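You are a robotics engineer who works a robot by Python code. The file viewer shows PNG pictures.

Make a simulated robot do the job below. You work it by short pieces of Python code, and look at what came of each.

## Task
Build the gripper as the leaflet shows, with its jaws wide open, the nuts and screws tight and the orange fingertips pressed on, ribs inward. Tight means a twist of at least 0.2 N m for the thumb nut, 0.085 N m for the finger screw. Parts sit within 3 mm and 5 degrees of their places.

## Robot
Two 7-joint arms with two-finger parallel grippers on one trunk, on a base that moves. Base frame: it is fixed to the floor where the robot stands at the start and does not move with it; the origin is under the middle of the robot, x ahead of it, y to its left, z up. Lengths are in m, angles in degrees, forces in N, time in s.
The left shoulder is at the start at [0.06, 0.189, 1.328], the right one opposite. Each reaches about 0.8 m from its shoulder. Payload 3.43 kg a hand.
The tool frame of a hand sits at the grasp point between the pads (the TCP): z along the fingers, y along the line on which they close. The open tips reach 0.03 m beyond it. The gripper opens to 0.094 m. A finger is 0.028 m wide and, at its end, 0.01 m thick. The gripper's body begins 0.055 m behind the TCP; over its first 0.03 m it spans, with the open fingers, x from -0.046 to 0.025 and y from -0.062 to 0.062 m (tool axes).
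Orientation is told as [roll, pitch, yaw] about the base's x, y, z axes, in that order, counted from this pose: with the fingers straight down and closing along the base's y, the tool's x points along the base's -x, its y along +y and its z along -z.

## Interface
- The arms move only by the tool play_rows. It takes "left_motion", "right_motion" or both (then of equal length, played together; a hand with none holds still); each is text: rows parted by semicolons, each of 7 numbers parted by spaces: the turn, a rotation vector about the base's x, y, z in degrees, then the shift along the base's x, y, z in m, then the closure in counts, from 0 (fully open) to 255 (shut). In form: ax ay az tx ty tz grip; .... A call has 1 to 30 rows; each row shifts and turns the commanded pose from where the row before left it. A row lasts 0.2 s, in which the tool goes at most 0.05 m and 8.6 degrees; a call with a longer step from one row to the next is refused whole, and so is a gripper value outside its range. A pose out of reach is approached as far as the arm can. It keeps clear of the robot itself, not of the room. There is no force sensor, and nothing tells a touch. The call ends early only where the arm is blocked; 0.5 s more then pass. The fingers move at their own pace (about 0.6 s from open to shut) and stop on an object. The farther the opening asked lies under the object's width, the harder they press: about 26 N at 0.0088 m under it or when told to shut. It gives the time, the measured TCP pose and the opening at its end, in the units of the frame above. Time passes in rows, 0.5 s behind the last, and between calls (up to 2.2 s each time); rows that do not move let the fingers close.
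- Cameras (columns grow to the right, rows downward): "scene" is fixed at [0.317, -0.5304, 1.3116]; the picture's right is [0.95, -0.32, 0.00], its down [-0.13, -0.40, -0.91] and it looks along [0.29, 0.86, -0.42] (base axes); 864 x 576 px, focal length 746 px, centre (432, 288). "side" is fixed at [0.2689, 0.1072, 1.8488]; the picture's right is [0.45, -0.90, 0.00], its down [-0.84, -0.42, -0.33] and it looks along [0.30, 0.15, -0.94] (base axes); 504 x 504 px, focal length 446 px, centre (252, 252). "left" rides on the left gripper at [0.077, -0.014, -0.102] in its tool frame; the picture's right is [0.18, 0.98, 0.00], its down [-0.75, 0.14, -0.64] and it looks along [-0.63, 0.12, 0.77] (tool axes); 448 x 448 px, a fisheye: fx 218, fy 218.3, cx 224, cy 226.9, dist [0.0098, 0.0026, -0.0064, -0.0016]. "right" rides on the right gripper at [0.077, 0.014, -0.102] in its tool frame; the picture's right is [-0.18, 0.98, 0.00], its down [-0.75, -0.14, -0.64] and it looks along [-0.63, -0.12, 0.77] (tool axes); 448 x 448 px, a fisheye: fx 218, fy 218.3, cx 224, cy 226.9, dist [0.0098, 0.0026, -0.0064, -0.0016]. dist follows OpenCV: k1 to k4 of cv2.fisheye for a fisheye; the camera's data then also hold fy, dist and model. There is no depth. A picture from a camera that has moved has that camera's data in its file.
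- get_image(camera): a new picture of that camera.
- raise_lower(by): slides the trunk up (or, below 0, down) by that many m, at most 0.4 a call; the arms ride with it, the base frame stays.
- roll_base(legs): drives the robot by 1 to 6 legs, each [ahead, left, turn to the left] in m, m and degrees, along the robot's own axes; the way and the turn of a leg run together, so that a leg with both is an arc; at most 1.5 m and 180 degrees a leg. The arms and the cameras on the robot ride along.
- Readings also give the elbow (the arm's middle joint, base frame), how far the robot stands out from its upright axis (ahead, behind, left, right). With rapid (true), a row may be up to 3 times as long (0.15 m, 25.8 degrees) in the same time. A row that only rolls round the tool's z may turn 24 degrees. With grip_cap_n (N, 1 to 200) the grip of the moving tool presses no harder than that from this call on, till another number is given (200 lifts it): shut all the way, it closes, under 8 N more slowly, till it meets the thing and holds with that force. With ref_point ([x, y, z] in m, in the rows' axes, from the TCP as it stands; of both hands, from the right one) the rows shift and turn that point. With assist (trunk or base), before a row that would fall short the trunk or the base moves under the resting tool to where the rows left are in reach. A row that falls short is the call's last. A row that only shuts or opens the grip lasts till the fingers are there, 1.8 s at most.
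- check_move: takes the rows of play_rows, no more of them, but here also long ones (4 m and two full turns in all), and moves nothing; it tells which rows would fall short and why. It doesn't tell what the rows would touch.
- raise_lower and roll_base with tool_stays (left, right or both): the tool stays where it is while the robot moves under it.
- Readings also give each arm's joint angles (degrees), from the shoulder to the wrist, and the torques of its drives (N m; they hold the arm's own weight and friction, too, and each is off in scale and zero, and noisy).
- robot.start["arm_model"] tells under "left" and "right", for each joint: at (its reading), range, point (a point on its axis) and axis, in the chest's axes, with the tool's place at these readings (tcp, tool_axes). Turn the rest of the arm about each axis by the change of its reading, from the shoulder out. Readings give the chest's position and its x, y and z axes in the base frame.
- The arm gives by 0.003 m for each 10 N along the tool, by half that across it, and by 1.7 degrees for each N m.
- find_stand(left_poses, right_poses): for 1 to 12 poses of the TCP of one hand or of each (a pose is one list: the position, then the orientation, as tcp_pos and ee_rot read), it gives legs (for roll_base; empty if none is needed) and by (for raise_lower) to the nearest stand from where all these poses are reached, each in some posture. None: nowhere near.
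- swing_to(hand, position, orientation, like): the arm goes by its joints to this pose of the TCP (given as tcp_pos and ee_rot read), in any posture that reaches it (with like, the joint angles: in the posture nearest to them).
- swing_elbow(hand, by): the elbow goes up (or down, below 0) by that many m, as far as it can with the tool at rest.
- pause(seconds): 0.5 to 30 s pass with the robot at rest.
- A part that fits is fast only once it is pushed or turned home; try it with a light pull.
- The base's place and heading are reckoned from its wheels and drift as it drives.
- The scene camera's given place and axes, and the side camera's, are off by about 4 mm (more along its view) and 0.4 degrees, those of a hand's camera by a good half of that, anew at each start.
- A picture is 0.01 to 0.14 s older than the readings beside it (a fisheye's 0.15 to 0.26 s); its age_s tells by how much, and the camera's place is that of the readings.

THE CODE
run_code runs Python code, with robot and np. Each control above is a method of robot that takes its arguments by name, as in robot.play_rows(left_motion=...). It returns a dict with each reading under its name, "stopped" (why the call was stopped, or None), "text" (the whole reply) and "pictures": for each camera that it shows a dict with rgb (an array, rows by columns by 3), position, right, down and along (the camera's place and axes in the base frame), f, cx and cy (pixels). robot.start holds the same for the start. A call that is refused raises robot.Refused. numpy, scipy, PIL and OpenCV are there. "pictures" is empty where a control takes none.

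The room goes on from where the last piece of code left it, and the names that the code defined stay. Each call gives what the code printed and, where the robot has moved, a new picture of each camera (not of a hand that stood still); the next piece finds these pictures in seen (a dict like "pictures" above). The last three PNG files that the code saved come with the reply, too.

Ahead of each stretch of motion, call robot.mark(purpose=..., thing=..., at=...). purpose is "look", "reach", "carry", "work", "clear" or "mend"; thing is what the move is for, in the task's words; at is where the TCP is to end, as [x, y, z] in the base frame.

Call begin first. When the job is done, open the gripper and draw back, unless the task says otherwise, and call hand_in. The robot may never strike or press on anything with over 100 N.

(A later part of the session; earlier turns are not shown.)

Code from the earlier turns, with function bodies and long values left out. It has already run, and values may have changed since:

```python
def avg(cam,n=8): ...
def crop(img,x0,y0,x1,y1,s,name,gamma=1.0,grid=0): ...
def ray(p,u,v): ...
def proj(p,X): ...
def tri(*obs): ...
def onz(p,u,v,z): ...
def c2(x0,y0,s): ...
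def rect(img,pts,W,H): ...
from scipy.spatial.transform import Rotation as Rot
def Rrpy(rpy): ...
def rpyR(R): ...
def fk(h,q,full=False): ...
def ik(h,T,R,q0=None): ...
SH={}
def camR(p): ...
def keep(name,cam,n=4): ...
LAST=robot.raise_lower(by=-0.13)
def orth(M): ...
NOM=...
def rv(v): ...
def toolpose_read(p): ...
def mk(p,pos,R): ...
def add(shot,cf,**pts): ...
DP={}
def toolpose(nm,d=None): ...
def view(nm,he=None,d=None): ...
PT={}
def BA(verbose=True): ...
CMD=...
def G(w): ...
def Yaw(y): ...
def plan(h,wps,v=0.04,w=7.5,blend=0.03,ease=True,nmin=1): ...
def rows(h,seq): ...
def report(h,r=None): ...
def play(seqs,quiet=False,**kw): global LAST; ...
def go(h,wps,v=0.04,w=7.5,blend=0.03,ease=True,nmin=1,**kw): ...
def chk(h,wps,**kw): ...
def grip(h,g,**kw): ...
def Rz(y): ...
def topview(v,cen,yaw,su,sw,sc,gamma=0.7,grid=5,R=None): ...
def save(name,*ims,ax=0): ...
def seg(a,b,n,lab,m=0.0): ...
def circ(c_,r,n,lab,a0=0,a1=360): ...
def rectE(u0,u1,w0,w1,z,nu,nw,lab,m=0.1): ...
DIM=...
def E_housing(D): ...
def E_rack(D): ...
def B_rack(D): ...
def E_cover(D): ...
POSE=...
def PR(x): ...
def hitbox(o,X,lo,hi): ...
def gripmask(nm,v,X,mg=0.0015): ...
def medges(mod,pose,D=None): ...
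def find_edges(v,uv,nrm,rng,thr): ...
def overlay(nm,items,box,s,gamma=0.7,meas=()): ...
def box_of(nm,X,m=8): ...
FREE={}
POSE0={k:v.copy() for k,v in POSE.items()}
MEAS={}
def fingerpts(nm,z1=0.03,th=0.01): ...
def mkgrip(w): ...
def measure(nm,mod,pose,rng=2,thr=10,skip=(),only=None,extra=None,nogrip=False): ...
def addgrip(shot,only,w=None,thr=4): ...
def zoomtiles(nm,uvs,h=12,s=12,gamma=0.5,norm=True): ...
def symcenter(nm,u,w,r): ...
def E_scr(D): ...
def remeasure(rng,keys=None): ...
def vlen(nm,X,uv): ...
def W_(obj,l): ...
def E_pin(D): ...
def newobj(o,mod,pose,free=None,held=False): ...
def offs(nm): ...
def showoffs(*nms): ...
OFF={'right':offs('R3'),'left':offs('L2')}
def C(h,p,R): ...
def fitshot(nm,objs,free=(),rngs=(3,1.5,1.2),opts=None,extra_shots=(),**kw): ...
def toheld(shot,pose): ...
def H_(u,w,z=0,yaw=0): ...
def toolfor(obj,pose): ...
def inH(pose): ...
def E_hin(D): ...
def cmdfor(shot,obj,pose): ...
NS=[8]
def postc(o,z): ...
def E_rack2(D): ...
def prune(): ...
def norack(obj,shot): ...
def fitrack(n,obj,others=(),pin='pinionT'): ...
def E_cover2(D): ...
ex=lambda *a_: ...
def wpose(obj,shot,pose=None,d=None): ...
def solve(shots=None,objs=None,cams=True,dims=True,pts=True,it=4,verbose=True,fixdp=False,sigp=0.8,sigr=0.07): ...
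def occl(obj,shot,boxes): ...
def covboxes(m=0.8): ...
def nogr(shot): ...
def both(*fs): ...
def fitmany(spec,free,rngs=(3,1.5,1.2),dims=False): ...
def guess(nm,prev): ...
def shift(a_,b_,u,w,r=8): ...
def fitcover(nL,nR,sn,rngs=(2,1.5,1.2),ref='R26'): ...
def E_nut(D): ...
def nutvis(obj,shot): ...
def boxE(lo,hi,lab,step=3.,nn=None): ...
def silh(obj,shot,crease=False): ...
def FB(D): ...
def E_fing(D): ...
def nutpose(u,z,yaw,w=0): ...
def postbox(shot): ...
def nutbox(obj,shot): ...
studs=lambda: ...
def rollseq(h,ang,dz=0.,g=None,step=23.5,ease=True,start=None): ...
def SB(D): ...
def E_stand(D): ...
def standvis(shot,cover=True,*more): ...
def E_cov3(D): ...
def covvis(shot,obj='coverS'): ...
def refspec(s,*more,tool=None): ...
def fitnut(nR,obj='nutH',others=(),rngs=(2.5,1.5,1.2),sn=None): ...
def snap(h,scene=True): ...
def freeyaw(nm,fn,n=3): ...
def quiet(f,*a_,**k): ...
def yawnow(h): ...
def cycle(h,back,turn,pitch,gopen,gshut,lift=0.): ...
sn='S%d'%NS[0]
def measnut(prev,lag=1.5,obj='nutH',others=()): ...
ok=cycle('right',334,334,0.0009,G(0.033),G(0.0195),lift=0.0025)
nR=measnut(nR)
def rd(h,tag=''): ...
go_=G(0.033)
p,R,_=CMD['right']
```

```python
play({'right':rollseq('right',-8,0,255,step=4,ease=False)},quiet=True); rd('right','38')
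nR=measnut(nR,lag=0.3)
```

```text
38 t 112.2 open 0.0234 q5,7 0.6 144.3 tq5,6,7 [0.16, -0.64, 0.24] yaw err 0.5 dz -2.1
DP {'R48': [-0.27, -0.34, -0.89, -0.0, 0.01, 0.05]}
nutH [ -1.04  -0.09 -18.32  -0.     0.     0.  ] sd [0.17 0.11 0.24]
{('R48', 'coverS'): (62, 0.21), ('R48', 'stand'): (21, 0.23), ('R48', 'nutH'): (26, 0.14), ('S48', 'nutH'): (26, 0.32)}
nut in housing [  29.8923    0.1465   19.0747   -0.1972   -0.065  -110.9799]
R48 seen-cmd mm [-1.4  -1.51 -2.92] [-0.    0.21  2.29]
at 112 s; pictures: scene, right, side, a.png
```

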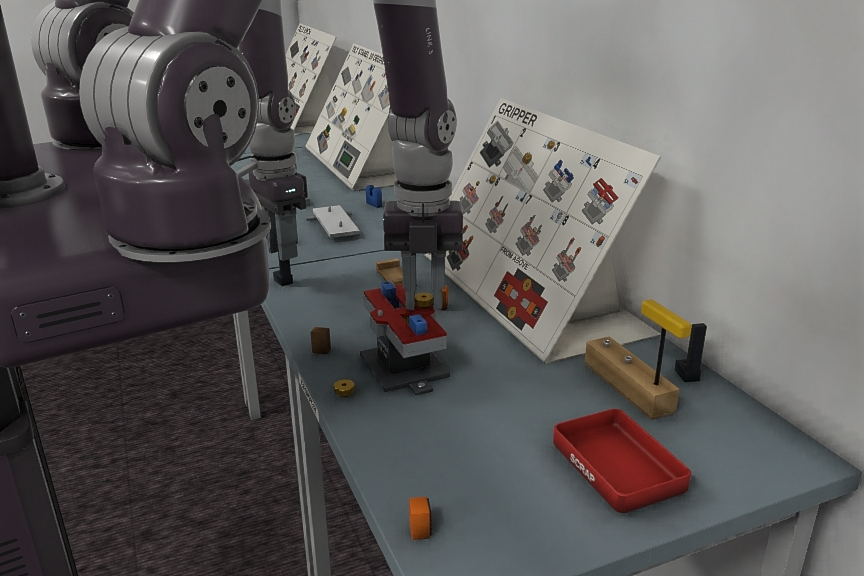

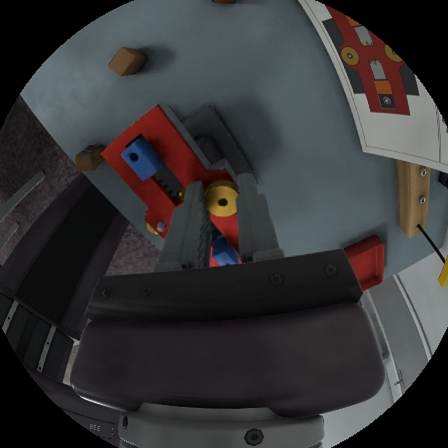

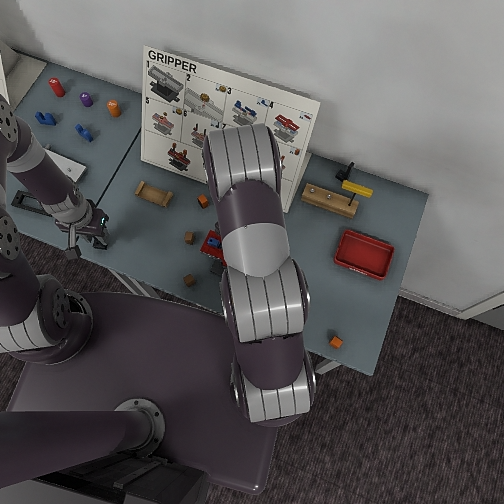

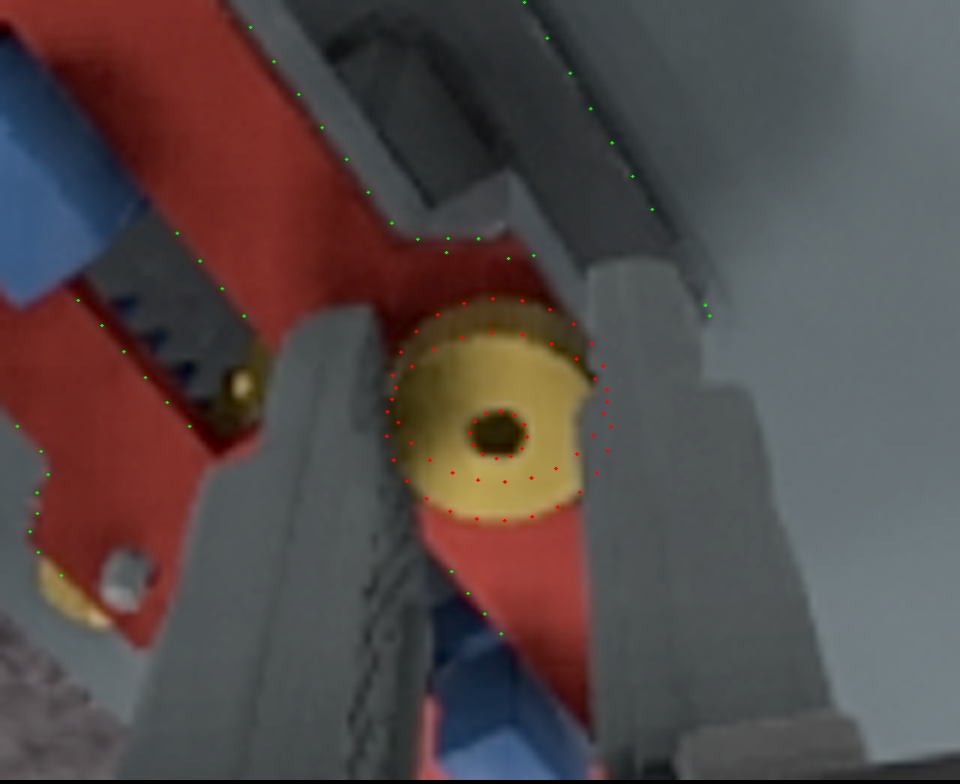

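```python
pts=np.array([PT[k] for k in('lbr','screw1','screw2','keyhole','blk1','blk2','blk3')])
save('a.png',overlay(nR,[pts],(340,130,448,260),8))
print([shift('S39','S%d'%NS[0],*q,r=6) for q in((420,386),(384,389),(444,372),(404,350),(366,292))])
print([shift('R43',nR,*q,r=8) for q in((107,292),(146,291),(276,280),(330,270))])
for s in('R42','R43','R45','R46','R47','R48'): print(s,SH[s]['read']['right_joint angles'],rpyR(toolpose(s)[1]).round(2),SH[s]['read']['right_ee_rot'],rpyR(orth(camR(SH[s]))@NOM['right'][1].T).round(2),SH[s]['read']['chest position'])
```

```text
[array([-0.  ,  0.03]), array([-0.01,  0.02]), array([-0.02, -0.01]), array([0.03, 0.01]), array([-0.01,  0.01])]
[array([-0.18, -0.2 ]), array([ 0.15, -0.36]), array([0.02, 0.06]), array([0.11, 0.01])]
R42 [-24.4, 29.3, 32.0, 104.4, -0.2, 14.3, -161.0] [   0.07   -0.06 -162.11] [0.1, -0.1, -162.0] [   0.06   -0.05 -162.2 ] [0.2171, 0.2674, 1.1989]
R43 [-24.3, 30.1, 32.2, 103.8, 0.0, 14.0, -161.4] [   0.05   -0.09 -162.11] [0.0, -0.1, -162.0] [   0.1    -0.14 -162.17] [0.2156, 0.267, 1.1997]
R45 [-24.2, 30.6, 31.6, 104.3, 0.1, 13.5, 162.3] [   0.02    0.03 -124.19] [0.0, 0.1, -125.9] [  -0.02   -0.13 -125.98] [0.2157, 0.2675, 1.1996]
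R46 [-24.1, 32.4, 30.4, 104.8, 1.2, 12.5, 166.5] [  -0.22   -0.04 -129.16] [-0.3, -0.1, -131.3] [  -0.23   -0.13 -131.3 ] [0.216, 0.2687, 1.2]
R47 [-24.1, 32.4, 30.0, 105.0, 0.8, 12.9, 166.5] [  -0.18   -0.22 -129.08] [-0.2, -0.3, -130.9] [  -0.2    -0.29 -130.94] [0.2157, 0.2686, 1.2001]
R48 [-24.1, 32.4, 29.9, 105.2, 0.6, 12.6, 144.3] [  -0.2    -0.06 -106.71] [-0.1, -0.1, -108.5] [  -0.31   -0.08 -108.57] [0.2158, 0.2686, 1.2]
at 112 s; pictures: a.png
```

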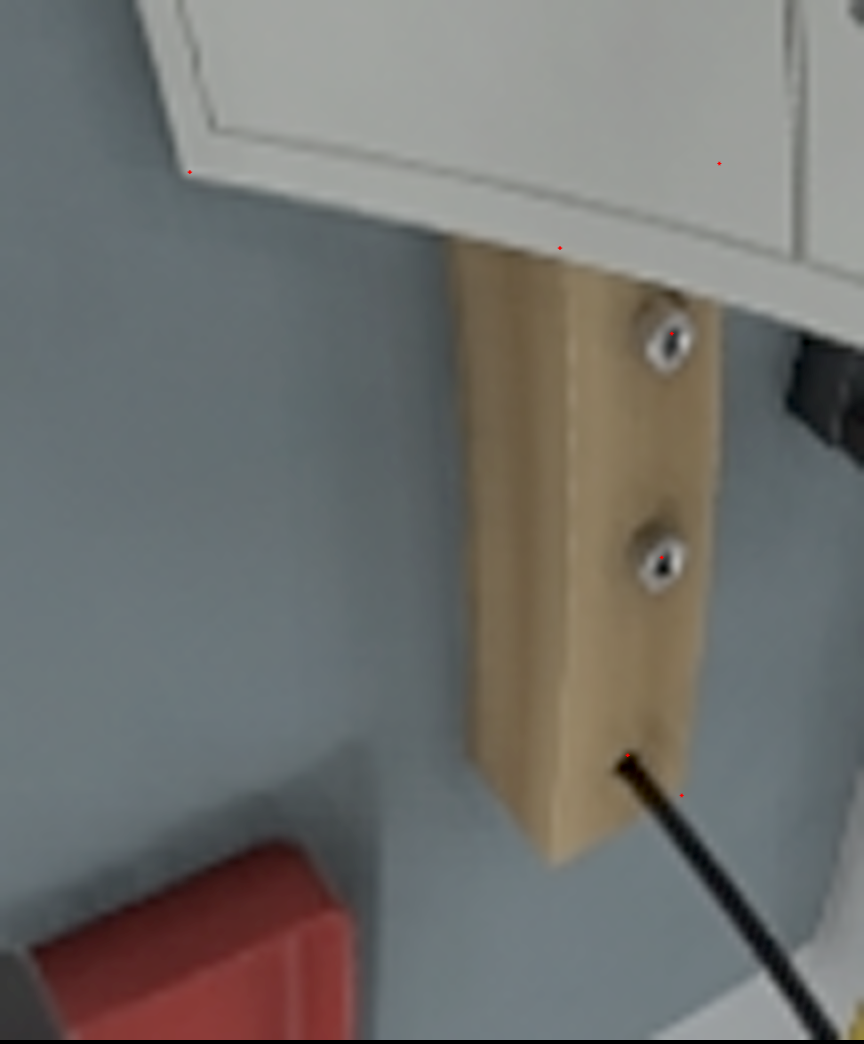

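```python
YOFF={'right':1.8,'left':0.}
_tpr=toolpose_read
def toolpose_read(p):
    t,R=_tpr(p); return t,rv(-R[:,2]*np.radians(YOFF[p['cam']]))@R
newobj('nutA','nut',H_(30,0,19.08),[0]*6)
OFF['right']=(np.array([-0.0008,-0.001,-0.0015]),Rz(1.8))
p,R=C('right',[POSE['nut1'][0]*1e-3,POSE['nut1'][1]*1e-3,0.8335],Yaw(200)); p0=CMD['right'][0]; y0=yawnow('right'); print(y0,p)
robot.mark(purpose='clear',thing='thumb nut',at=(p0+[0,0,0.03]).tolist())
grip('right',G(0.042),quiet=True)
wR=[(p0+[0,0,0.035],Yaw(y0+15)),([0.57,0.285,0.96],Yaw(0)),([0.535,0.275,0.96],Yaw(100)),([p[0],p[1],0.95],Yaw(185)),(p+[0,0,0.06],R),(p,R)]
s=plan('right',wR,v=0.022,w=22,blend=0.015); print(len(s))
print(robot.check_move(right_motion=rows('right',s)[0])['text'])
robot.mark(purpose='reach',thing='thumb nut',at=p.tolist())
try: play({'right':s})
except robot.Refused as e: print('refused',e)
```

```text
-108.9999193028654 [0.4651 0.254  0.835 ]
22
every row is in reach
refused row 2 steps farther than a row can; nothing moved
at 113 s; pictures: scene, right, side
```

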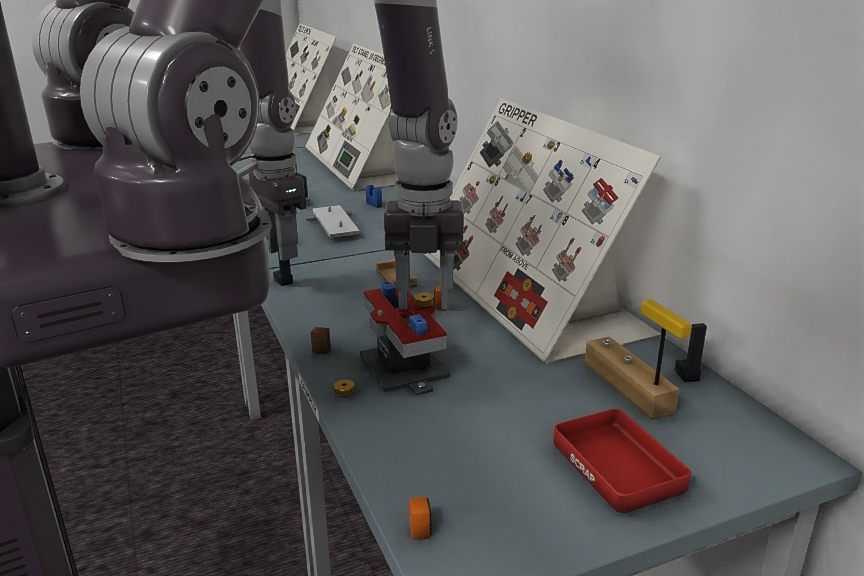

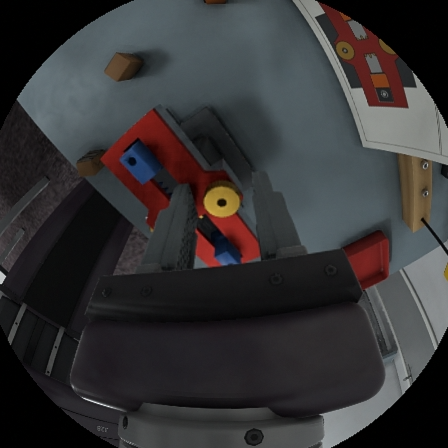

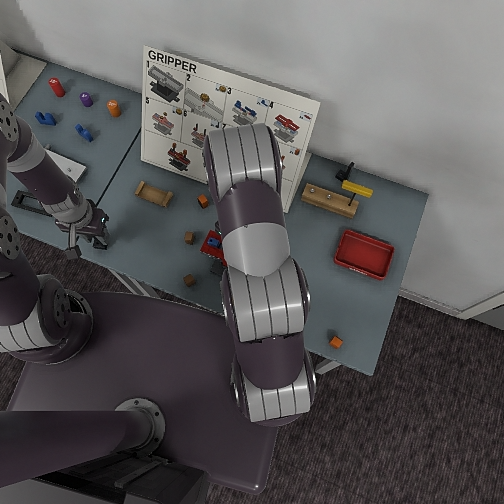

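```python
def chain(h,*parts):
    """parts: functions giving a row list from the current CMD"""
    sv=list(CMD[h]); out=[]
    for f in parts:
        s=f(); out+=s; CMD[h]=list(s[-1])
    CMD[h]=sv; return out
s=chain('right',lambda:plan('right',[(p0+[0,0,0.03],Yaw(y0+10)),([0.57,0.285,0.955],Yaw(y0+30))],v=0.02,w=8,ease=False),
  lambda:rollseq('right',190,ease=False),
  lambda:plan('right',[([p[0],p[1],0.95],Yaw(165)),(p+[0,0,0.05],R),(p,R)],v=0.022,w=8,blend=0.015))
print(len(s),robot.check_move(right_motion=rows('right',s)[0])['text'])
play({'right':s})
nR=snap('right'); sn='S%d'%NS[0]
fitmany({**refspec(nR,nutbox('nutA',nR)),(nR,'nut1'):dict(extra=nutvis('nut1',nR))},[]); showoffs(nR); print(toheld(nR,POSE['nut1']))
save('a.png',overlay(nR,[('nut',POSE['nut1']),('cov3',POSE['coverS'])],(60,20,400,240),4))
```

```text
29 every row is in reach
right t 119.0 cmd [0.4652 0.254  0.835 ] [   0.    -0.  -161.8] | read-cmd mm [ 0.4 -0.5 -2.4] fk-cmd [-0.4 -2.8 -1.6] rot [ 0.13  0.25 -0.  ] open 0.0425 
   q [-33.5, 39.8, 45.7, 111.4, -1.0, -16.8, -151.4] tq [0.47, -9.71, -3.47, -0.17, 0.06, -0.21, 0.0] chest [0.2168, 0.2685, 1.2071] stopped None
DP {'R49': [-0.44, -0.44, -0.06, 0.01, 0.04, -0.07]}
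{('R49', 'coverS'): (12, 1.21), ('R49', 'nut1'): (32, 0.3)}
R49 seen-cmd mm [-0.01 -2.18 -2.28] [0.17 0.29 1.69]
[  0.2762  -1.2896 -19.4811  -0.1654  -0.2912 160.111 ]
at 119 s; pictures: scene, right, side, a.png
```

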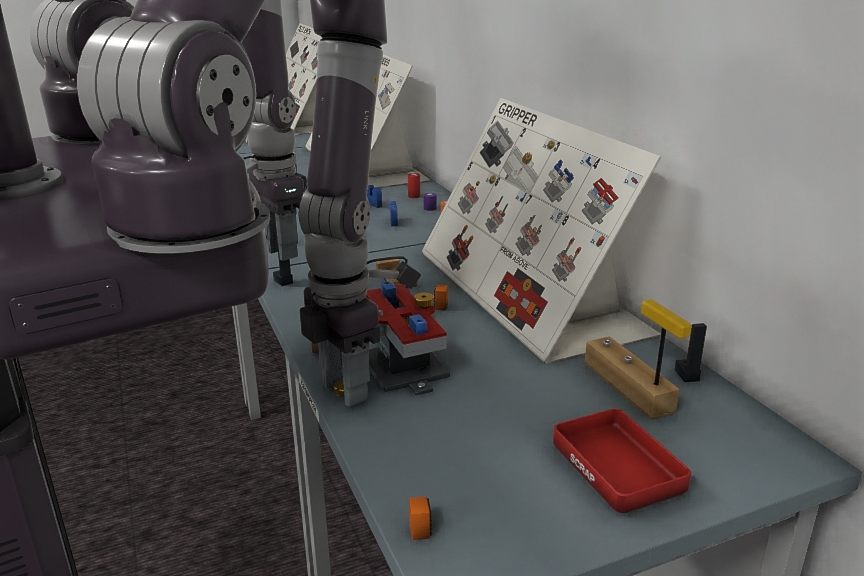

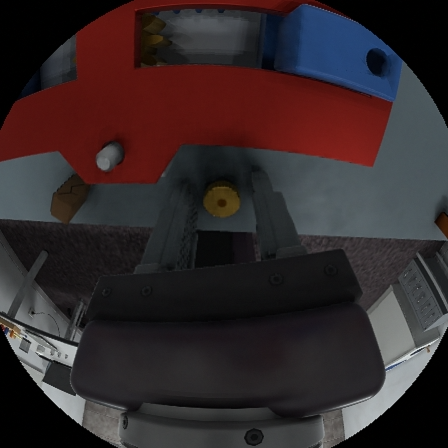

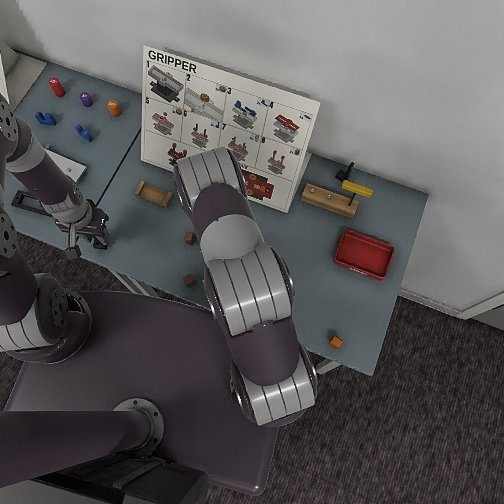

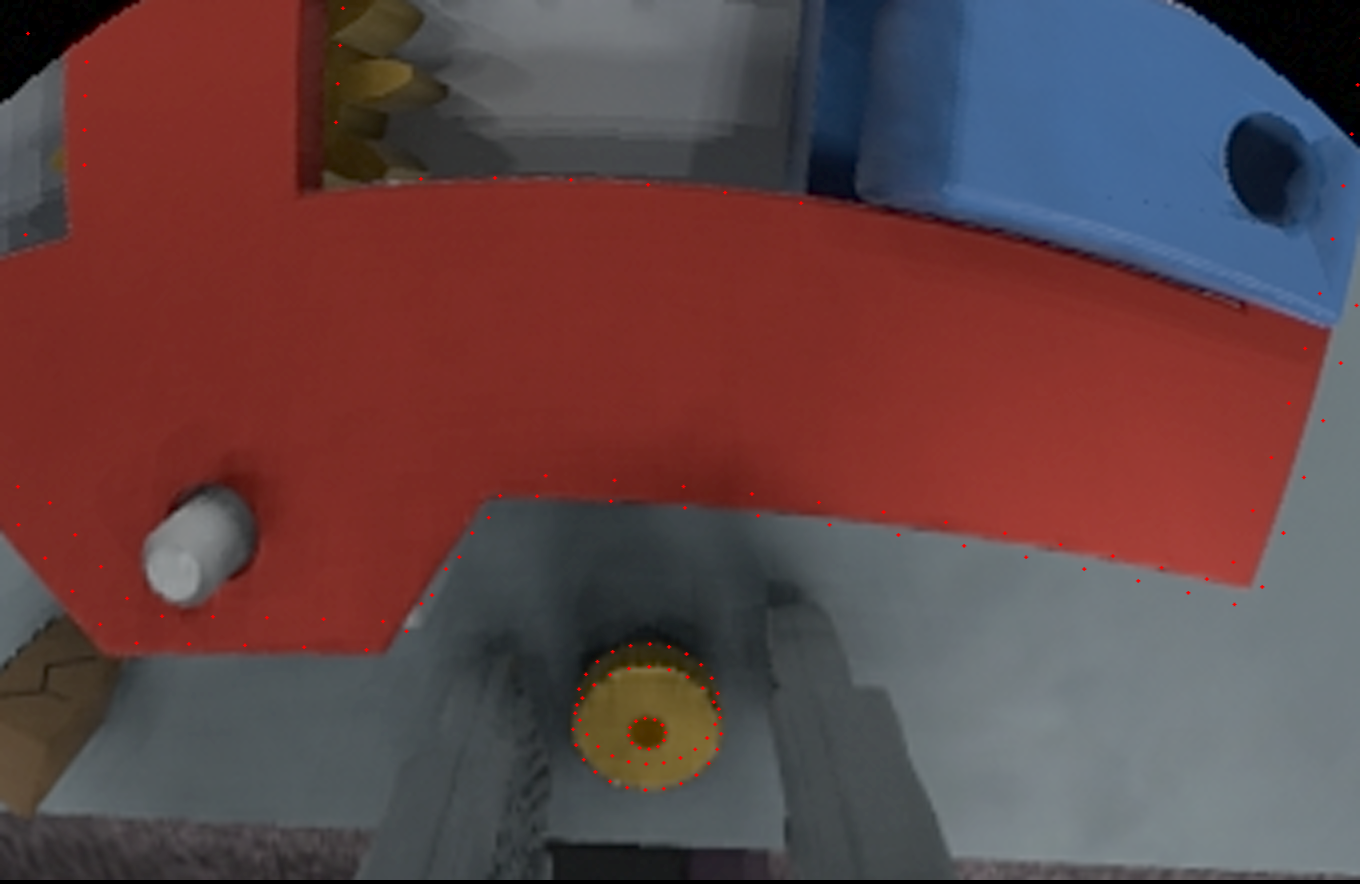

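```python
t_,R_=SH[nR]['tp']; SH[nR]['tp']=(t_,Rz(-1.5)@R_); DP[nR]=np.zeros(6)
sp={**refspec(nR,nutbox('nutA',nR)),(nR,'nut1'):dict(extra=nutvis('nut1',nR))}
freeyaw(nR,lambda:quiet(fitmany,sp,[],(6,3)),4); fitmany(sp,[],(2,1.5)); showoffs(nR); print(toheld(nR,POSE['nut1']))
save('a.png',overlay(nR,[('nut',POSE['nut1']),('cov3',POSE['coverS']),studs()],(60,20,400,240),4))
```

```text
DP {'R49': [-0.78, 0.01, -0.32, -0.09, 0.03, -0.0]}
{('R49', 'coverS'): (49, 0.29), ('R49', 'nut1'): (33, 0.46)}
R49 seen-cmd mm [-0.35 -1.73 -2.54] [0.07 0.28 0.05]
[  0.1296  -0.7773 -19.218   -0.0697  -0.2759 161.7481]
at 119 s; pictures: a.png
```

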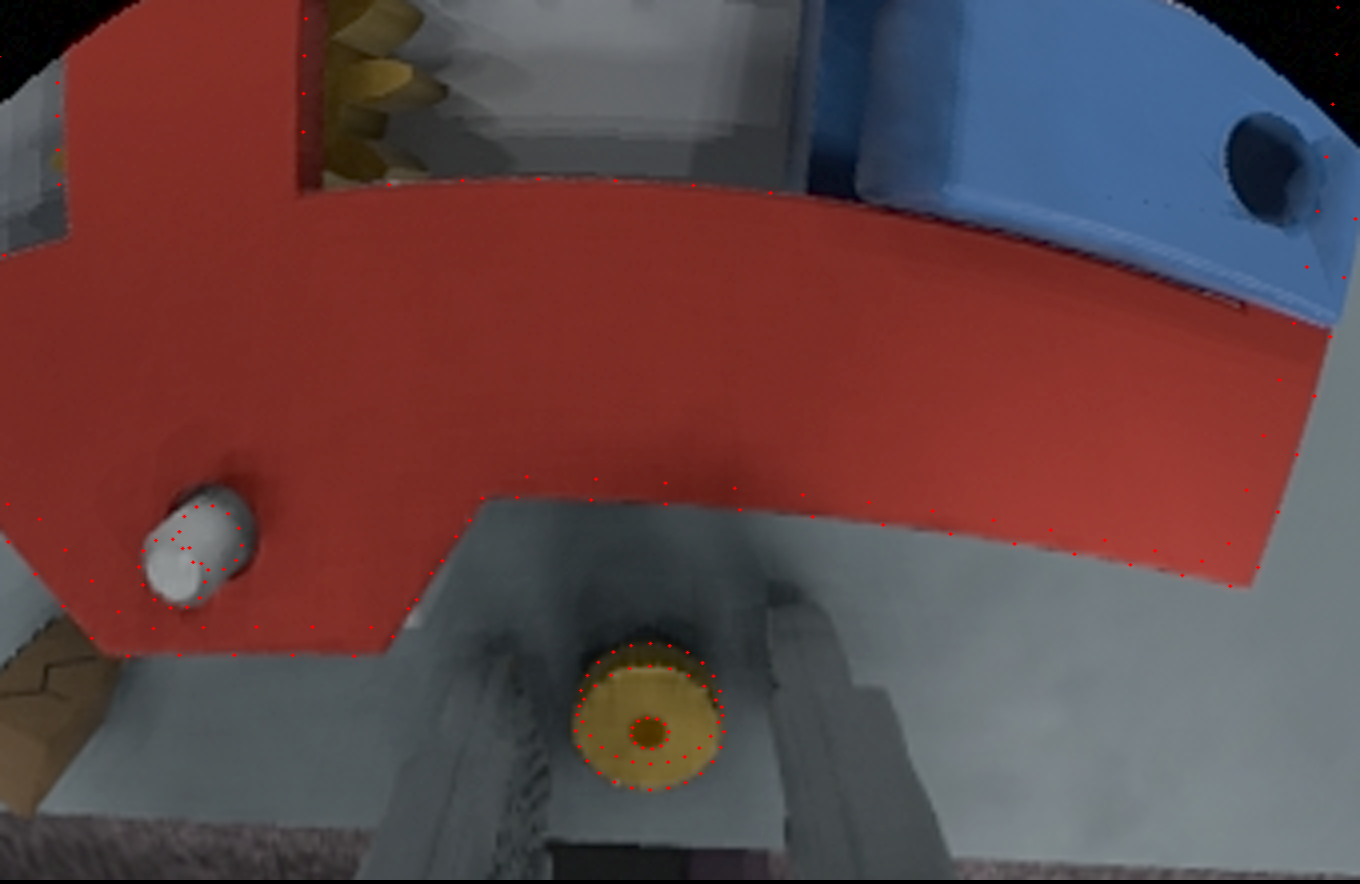

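```python
YOFF['right']=0.
grip('right',255)
nR0=nR; nR=snap('right',False); SH[nR]['tp']=toolpose(nR0); SH[nR]['sig']=0.5
newobj('nut1b','nut',POSE['nut1'],[2,2,0.05,0,0,0])
fitmany({**refspec(nR,nutbox('nutA',nR)),(nR,'nut1b'):dict(extra=nutvis('nut1b',nR))},['nut1b'])
newobj('nutH2','nut',toheld(nR,POSE['nut1b'])*[1,1,1,0,0,0],[2,2,0.3,0,0,0],held=True); print(POSE['nutH2'])
OFF['right']=(np.array([-0.0005,-0.001,-0.002]),np.eye(3)); YS=207.
p,R=C('right',*toolfor('nutH2',nutpose(-30,29,YS))); p0=CMD['right'][0]
robot.mark(purpose='carry',thing='thumb nut',at=(p-[0,0,0.006]).tolist())
go('right',[([p0[0],p0[1],0.945],),([p[0]-0.003,p[1]-0.002,0.95],R),(p,R)],v=0.025,blend=0.02)
nR=measnut(nR,lag=0,obj='nutH2',others=['nutA'])
```

```text
right t 119.7 cmd [0.4652 0.254  0.835 ] [   0.    -0.  -161.8] | read-cmd mm [-0.1 -0.3 -2.4] fk-cmd [-0.9 -2.4 -1.6] rot [-0.06 -0.13 -0.  ] open 0.0234 
   q [-34.1, 39.7, 45.9, 111.4, 0.6, -17.1, -152.3] tq [0.55, -9.88, -3.6, 0.39, 0.04, -0.16, -0.1] chest [0.2167, 0.2685, 1.2071] stopped None
DP {'R50': [-0.14, 0.44, -0.55, -0.01, 0.0, -0.01]}
nut1b [464.3  252.68 813.24   0.     0.     0.  ] sd [0.14 0.16 0.05]
{('R50', 'coverS'): (49, 0.32), ('R50', 'nut1b'): (23, 0.25)}
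[  0.2679  -0.0727 -18.6687  -0.      -0.       0.    ]
right t 122.1 cmd [0.5238 0.2916 0.9264] [   0.   -0. -153.] | read-cmd mm [-0.5 -2.  -2.8] fk-cmd [-2.6 -2.1 -3.3] rot [-0.31 -0.05 -0.3 ] open 0.0233 
   q [-30.9, 25.9, 33.7, 114.7, -2.5, 5.8, -161.2] tq [1.1, -10.41, -5.13, -1.94, -0.09, -0.21, 0.01] chest [0.2154, 0.2686, 1.2003] stopped None
DP {'R51': [-0.33, 0.35, 2.6, 0.01, -0.07, -0.0]}
nutH2 [  0.67  -0.23 -19.2   -0.    -0.     0.  ] sd [0.18 0.14 0.22]
{('R51', 'coverS'): (82, 0.11), ('R51', 'stand'): (18, 0.35), ('R51', 'nutH2'): (20, 0.29), ('S51', 'nutH2'): (5, 1.03)}
nut in housing [ -31.3381   -0.9951   30.1712    0.3172    0.0111 -157.5644]
R51 seen-cmd mm [-1.38 -1.96 -0.3 ] [-0.28 -0.15 -0.29]
at 122 s; pictures: scene, right, side, a.png
```

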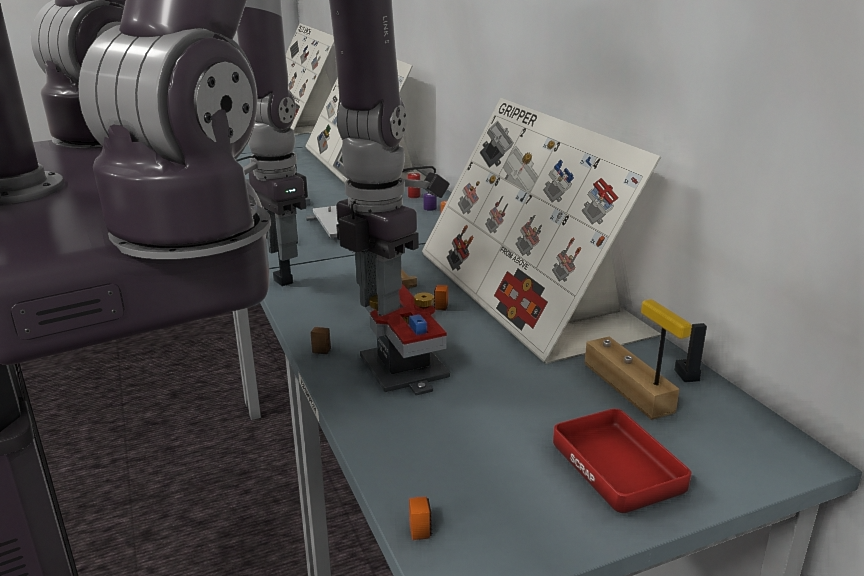

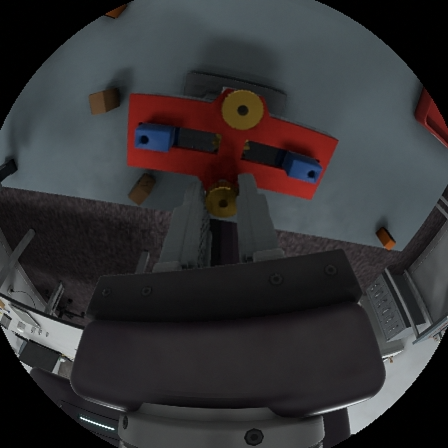

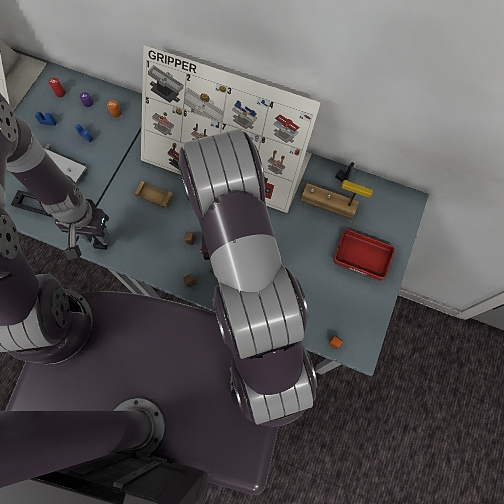

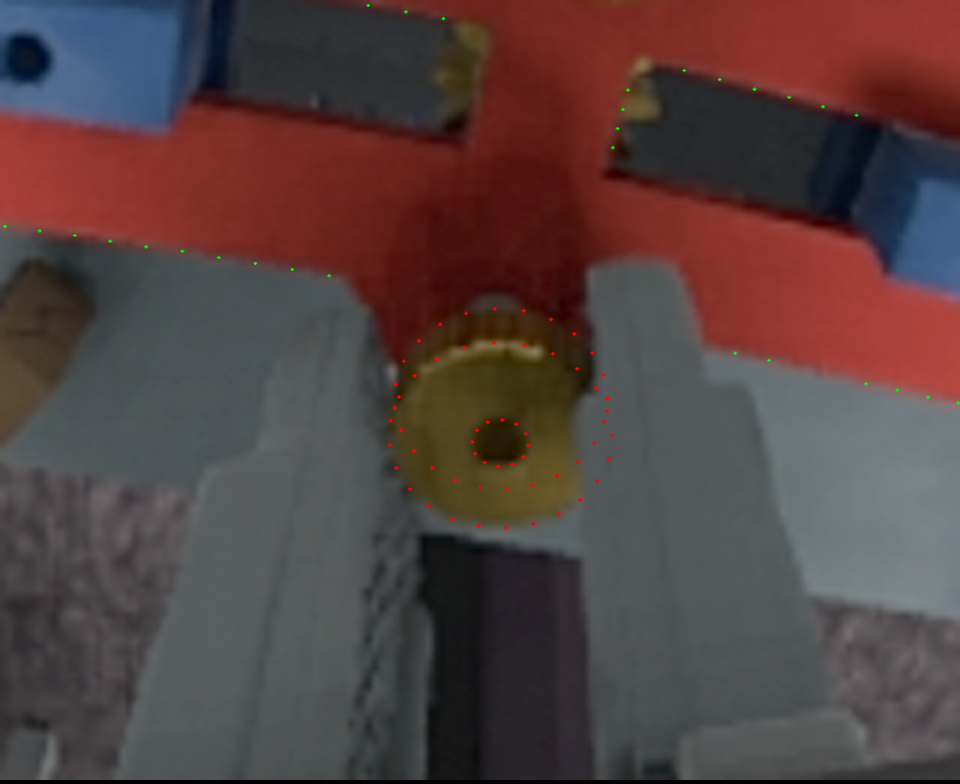

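```python
sn='S%d'%NS[0]
save('a.png',overlay(nR,[('nut',wpose('nutH2',nR)),('nut',POSE['nutA']),('cov3',POSE['coverS']),studs()],(110,60,350,230),6,meas=[MEAS[(nR,'coverS')],MEAS[(nR,'stand')]]))
save('b.png',overlay(sn,[('nut',wpose('nutH2',nR)),fingerpts(nR),studs()],(345,260,425,340),13))
```

```text
at 122 s; pictures: a.png, b.png
```

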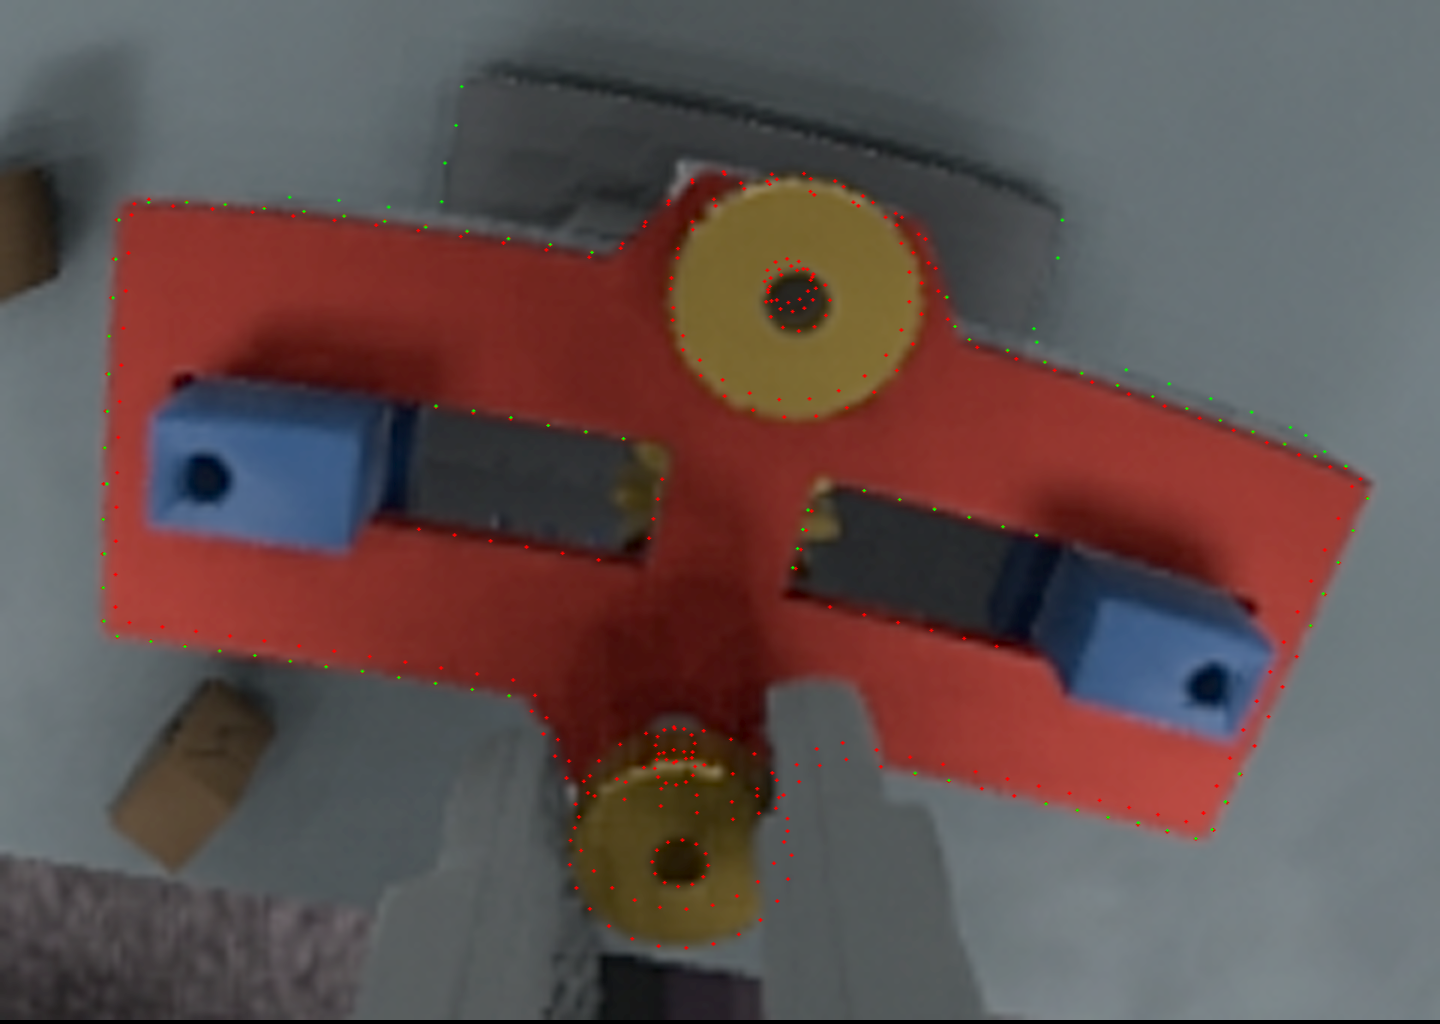

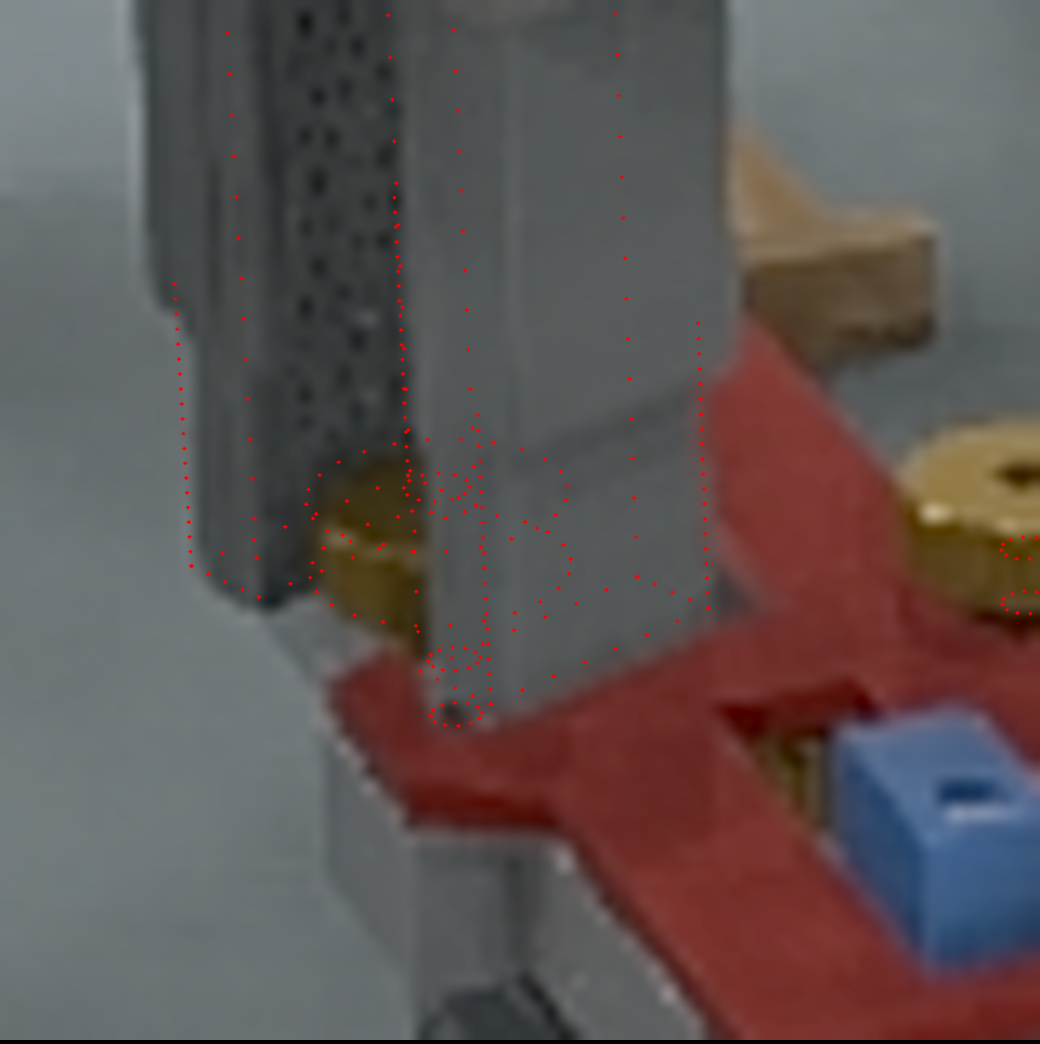

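```python
print(DIM); print({k:v.round(2) for k,v in POSE.items()}); print(PT)
nR=measnut('R51',lag=0,obj='nutH2',others=('nutA',))
sn='S%d'%NS[0]
X=wpose('nutH2',nR)
save('b.png',overlay(sn,[('nut',X),fingerpts(nR)],box_of(sn,X[:3][None]*1e-3,45),9))
print(nR,{k:v for k,v in SH[nR]['read'].items() if 'right' in k})
```

```text
{'L': np.float64(75.81210650975646), 'W': np.float64(27.937811344946567), 'Li': np.float64(70.09715253693682), 'Wi': np.float64(22.4241796043555), 'bl': np.float64(14.056658345688009), 'bw': np.float64(39.914772810718645), 'rk_end': np.float64(10.2373162288076), 'rk_tip': np.float64(-71.675592328991), 'rk_head': np.float64(-19.833451890899312), 'rk_back': np.float64(-22.122431763698074), 'rk_side': np.float64(9.678002879854668), 'rk_root': np.float64(-14.455135828114194), 'rk_h': np.float64(10.230865781700937), 'rk_top': np.float64(28.769147349631336), 'po_w1': np.float64(6.664901938797205), 'po_w0': np.float64(-16.53324066595654), 'po_u': np.float64(6.93688063395503), 'rk_t0': np.float64(-31.3), 'rk_hole': np.float64(2.655363439087719), 'cL': np.float64(75.82169978748801), 'cW': np.float64(27.70739147029868), 's_u': np.float64(7.647741056506193), 's0': np.float64(8.86362390271516), 's1': np.float64(67.28484912850075), 'c_hu': np.float64(30.063991175819424), 'c_hr': np.float64(3.181006246257323), 'pin_r': np.float64(14.0), 'pin_b': np.float64(4.1090612229069725), 'g_pad': np.float64(0.8248284576697952), 'g_th': np.float64(10.649653098005498), 'g_z': np.float64(29.996242266776942), 'g_x': np.float64(13.999989674636526), 'g_r': np.float64(0.48629940392795606), 'b_x': np.float64(24.213233328376763), 'b_z': np.float64(64.23958679820838), 'b_r': np.float64(2.2), 'b_a': np.float64(21.483156588858613), 'b_b': np.float64(39.19808913573515), 'pin_w0': np.float64(1.4676854896509353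), 'pin_w1': np.float64(0.9695312010730385), 'floor': np.float64(11.0), 'ax_z': np.float64(-0.5), 'ax_r': np.float64(3.7), 'st_z': np.float64(11.0), 'rk_tw': np.float64(-49.90775078115946), 'rk_tt': np.float64(1.2755470357569054), 'c_e': np.float64(39.80689051998444), 'c_e0': np.float64(19.9180829021537), 'c_e1': np.float64(11.738737528934987), 'n_hole': np.float64(3.1504414700937926), 'n_r': np.float64(12.550238650022344), 'n_h': np.float64(9.42257688715002), 'n_c': 0.8, 'f_u': np.float64(10.182572943636377), 'f_w0': np.float64(-19.828554830250802), 'f_w1': np.float64(10.299065529890306), 'f_h': np.float64(15.15245385045916), 'f_bu': np.float64(7.6001240680168705), 'f_bw': np.float64(-11.79048544768886), 'f_top': np.float64(64.34178064556133), 'f_hole': 3.0, 'p_u': np.float64(44.774708395017775), 'p_w': np.float64(50.03589280111957), 'p_h': np.float64(5.470822014525228), 'h_b': np.float64(17.1931607461582), 'h_bo': np.float64(17.240990650317045), 'd_u': 26.0, 'd_w': 28.0, 't_u': np.float64(12.111500807898706), 't_w': np.float64(72.11580358258053), 't_h': np.float64(2.2492332486815885), 'c_t': np.float64(4.504503665835759)}
{'housing': array([552.97, 292.76, 876.76,   0.  ,   0.  ,   4.27]), 'rackL': array([489.11, 498.58, 828.95,   0.  ,   0.  ,  13.41]), 'rackR': array([535.17,   7.63, 828.57,   0.  ,   0.  , 159.19]), 'cover': array([622.29, 568.58, 820.08,   0.  ,   0.  ,   4.63]), 'bscr': array([0., 0., 0., 0., 0., 0.]), 'grip94.0': array([0., 0., 0., 0., 0., 0.]), 'grip45.5': array([0., 0., 0., 0., 0., 0.]), 'pinion': array([633.53, 171.23, 809.89,   0.  ,   0.  ,  15.49]), 'pinion2': array([583.14, 161.91, 809.85,   0.  ,   0.  ,  -7.24]), 'pinion3': array([583.66, 161.21, 809.82,   0.  ,   0.  ,  -7.21]), 'pinionH': array([ -0.44,  -0.18, -23.49,   0.05,   0.21,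 -15.23]), 'pinionS': array([553.36, 292.97, 875.83,   0.  ,   0.  , -15.67]), 'rackR1': array([535.1 ,   6.55, 828.46,   0.  ,   0.  , 159.89]), 'rackL1': array([489.72, 496.32, 828.9 ,   0.  ,   0.  ,  13.1 ]), 'rackLH': array([ -0.5 ,   4.59, -13.61,   0.04,   0.1 ,  -0.6 ]), 'rackRH': array([  -0.02,   -4.84,  -13.94,    0.21,   -0.17, -179.87]), 'rackLS': array([548.1 , 350.68, 895.48,   0.  ,   0.  ,   4.38]), 'pinionT': array([553.36, 292.91, 875.83,   0.  ,   0.  , -15.76]), 'pinionU': array([552.45, 294.05, 875.86,   0.  ,   0.  , -22.71]), 'rackLU': array([549.51, 350.64, 894.71,   0.  ,   0.  ,   4.07]), 'pinionV': array([553.06, 292.32, 875.86,   0.  ,   0.  , -22.81]), 'rackLV': array([549.54, 350.5 , 894.91,   0.  ,   0.  ,   4.1 ]), 'rackRV': array([557.18, 233.08, 894.86,   0.  ,   0.  , 184.33]), 'cover1': array([621.33, 568.81, 820.09,  -0.02,  -0.14,   4.36]), 'coverH': array([ -0.69,  -0.24, -24.45,   0.32,   0.31,  89.41]), 'coverS': array([553.32, 292.52, 881.68,   0.  ,   0.  ,   3.92]), 'nut1': array([464.35, 252.96, 813.24,   0.  ,   0.  ,   0.  ]), 'nut2': array([807.11, -18.71, 812.6 ,   0.  ,   0.  ,   0.  ]), 'fingL': array([440.97, 621.39, 815.31,   0.  ,   0.  ,  18.59]), 'fingR': array([891.8 , 154.03, 813.51,   0.  ,   0.  , -11.46]), 'grip42.7': array([0., 0., 0., 0., 0., 0.]), 'nut2b': array([807.29, -19.05, 812.6 ,   0.  ,   0.  ,   0.  ]), 'nutH': array([ -1.04,  -0.09, -18.32,  -0.  ,   0.  ,   0.  ]), 'stand': array([552.97, 292.76, 876.76,   0.  ,   0.  ,   4.27]), 'nutA': array([582.88, 295.  , 895.84,   0.  ,   0.  ,   4.27]), 'nut1b': array([464.3 , 252.68, 813.24,   0.  ,   0.  ,   0.  ]), 'nutH2': array([  0.67,  -0.23, -19.2 ,  -0.  ,  -0.  ,   0.  ])}
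{'axle': array([0.5528, 0.2928, 0.876 ]), 'blk1': array([0.7813, 0.2193, 0.831 ]), 'blk2': array([0.8176, 0.2231, 0.8313]), 'blk3': array([0.8268, 0.0828, 0.8328]), 'c1': array([0.5198, 0.3649, 0.8765]), 'c2': array([0.5749, 0.3685, 0.8772]), 'c3': array([0.5864, 0.2182, 0.8773]), 'c4': array([0.5316, 0.2141, 0.8763]), 'covh1': array([0.5928, 0.5637, 0.8202]), 'covh2': array([0.6523, 0.5682, 0.8205]), 'cvc1': array([0.5897, 0.6396, 0.8193]), 'cvc2': array([0.6449, 0.6439, 0.8201]), 'fLhole': array([0.4402, 0.6208, 0.8167]), 'finger hole': array([0.8911, 0.1547, 0.814 ]), 'keyhole': array([0.8087, 0.1019, 0.8315]), 'lbl': array([0.6958, 0.6541, 0.803 ]), 'lbr': array([0.7316, 0.2348, 0.8027]), 'ltl': array([0.8448, 0.6647, 1.0637]), 'ltr': array([0.8814, 0.2483, 1.0619]), 'nut1': array([0.4643, 0.2529, 0.8133]), 'nut2': array([ 0.807 , -0.0185,  0.8122]), 'pinion': array([0.6334, 0.1713, 0.8099]), 'rackL': array([0.4895, 0.496 , 0.83  ]), 'rackR': array([0.5353, 0.0071, 0.8294]), 'screw1': array([0.8006, 0.2019, 0.8378]), 'screw2': array([0.8037, 0.1566, 0.8373])}
DP {'R52': [-0.3, 0.38, 2.68, 0.01, -0.05, -0.0]}
nutH2 [  0.86  -0.29 -19.49  -0.    -0.     0.  ] sd [0.18 0.14 0.22]
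{('R52', 'coverS'): (82, 0.13), ('R52', 'stand'): (18, 0.33), ('R52', 'nutH2'): (19, 0.25), ('S52', 'nutH2'): (5, 0.7)}
nut in housing [ -31.5043   -0.997    29.9629    0.3133   -0.0054 -157.5626]
R52 seen-cmd mm [-1.35 -1.94 -0.22] [-0.28 -0.14 -0.29]
R52 {'right_tcp_pos': [0.5233, 0.2896, 0.9236], 'right_ee_rot': [0.3, -0.1, -153.3], 'right_opening': 0.0233, 'right_joint angles': [-30.9, 25.9, 33.7, 114.7, -2.5, 5.8, -161.2], 'right_joint torques': [1.1, -10.41, -5.13, -1.94, -0.09, -0.21, 0.01], 'right_elbow': [0.4751, 0.2478, 1.3965], "right joints allow a turn about the tool's z of": [360.0, -10.0]}
at 122 s; pictures: a.png, b.png
```

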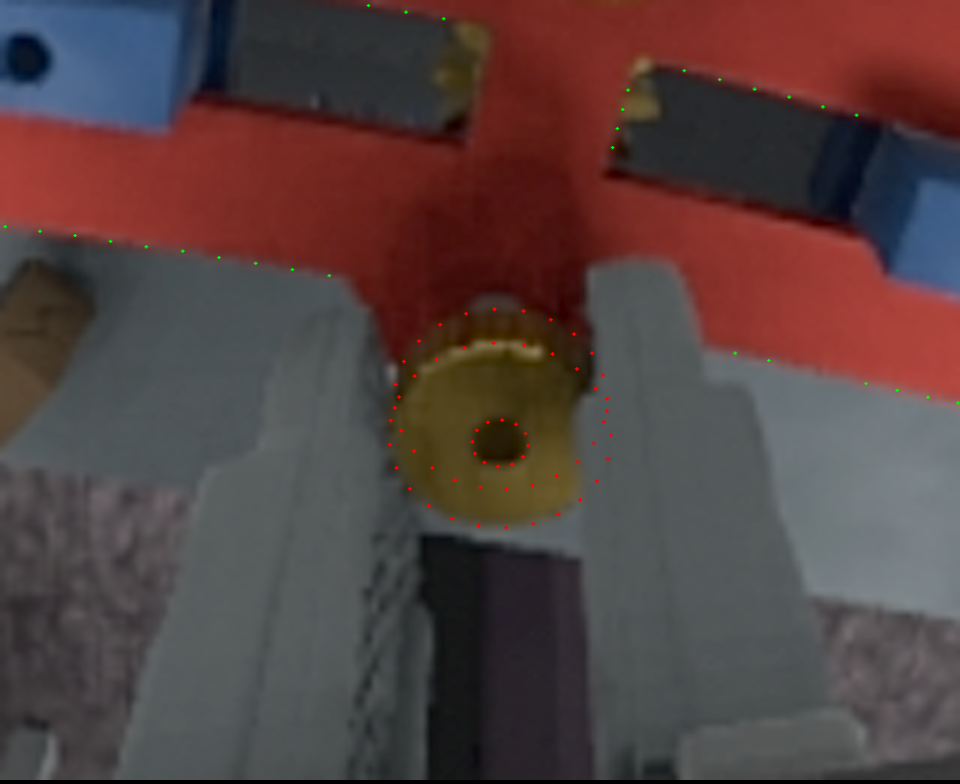

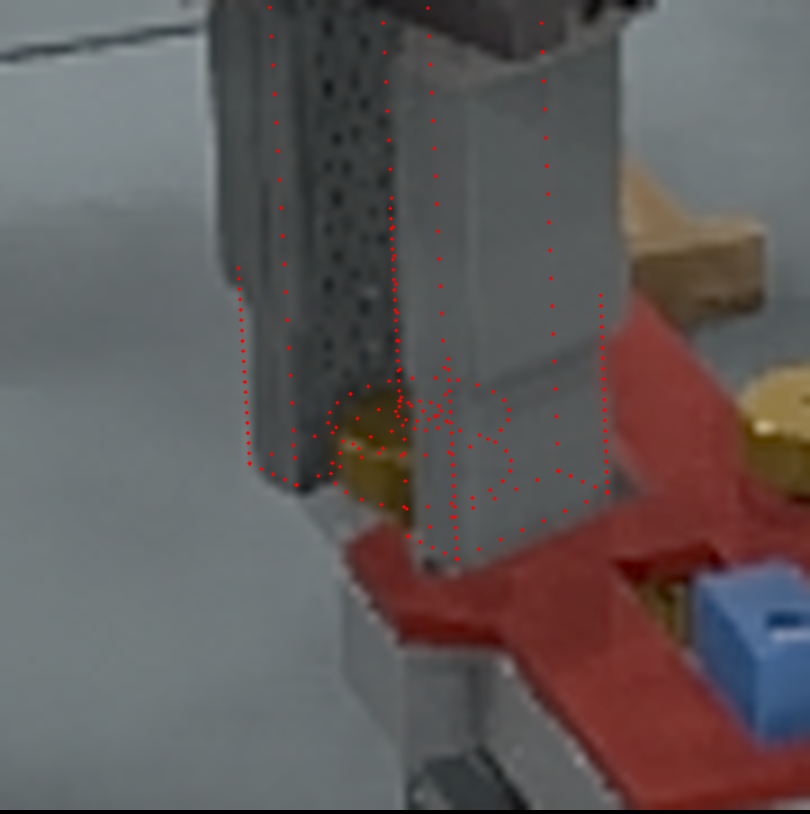

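```python
print(DP['R52'],DP['R51'],SH['R52'].get('age_s'))
save('a.png',overlay(nR,[('cov3',POSE['coverS']),('nut',POSE['nutA']),('rackC',POSE['rackLV']),('rackC',POSE['rackRV'])],(60,0,400,220),4))
save('b.png',overlay(sn,[('cov3',POSE['coverS']),('nut',POSE['nutA'])],box_of(sn,POSE['coverS'][:3][None]*1e-3,70),7))
```

```text
[-0.3013  0.3769  2.6821  0.0098 -0.054  -0.0019] [-0.3345  0.3523  2.603   0.0137 -0.0705 -0.0006] 0.176
at 122 s; pictures: a.png, b.png
```

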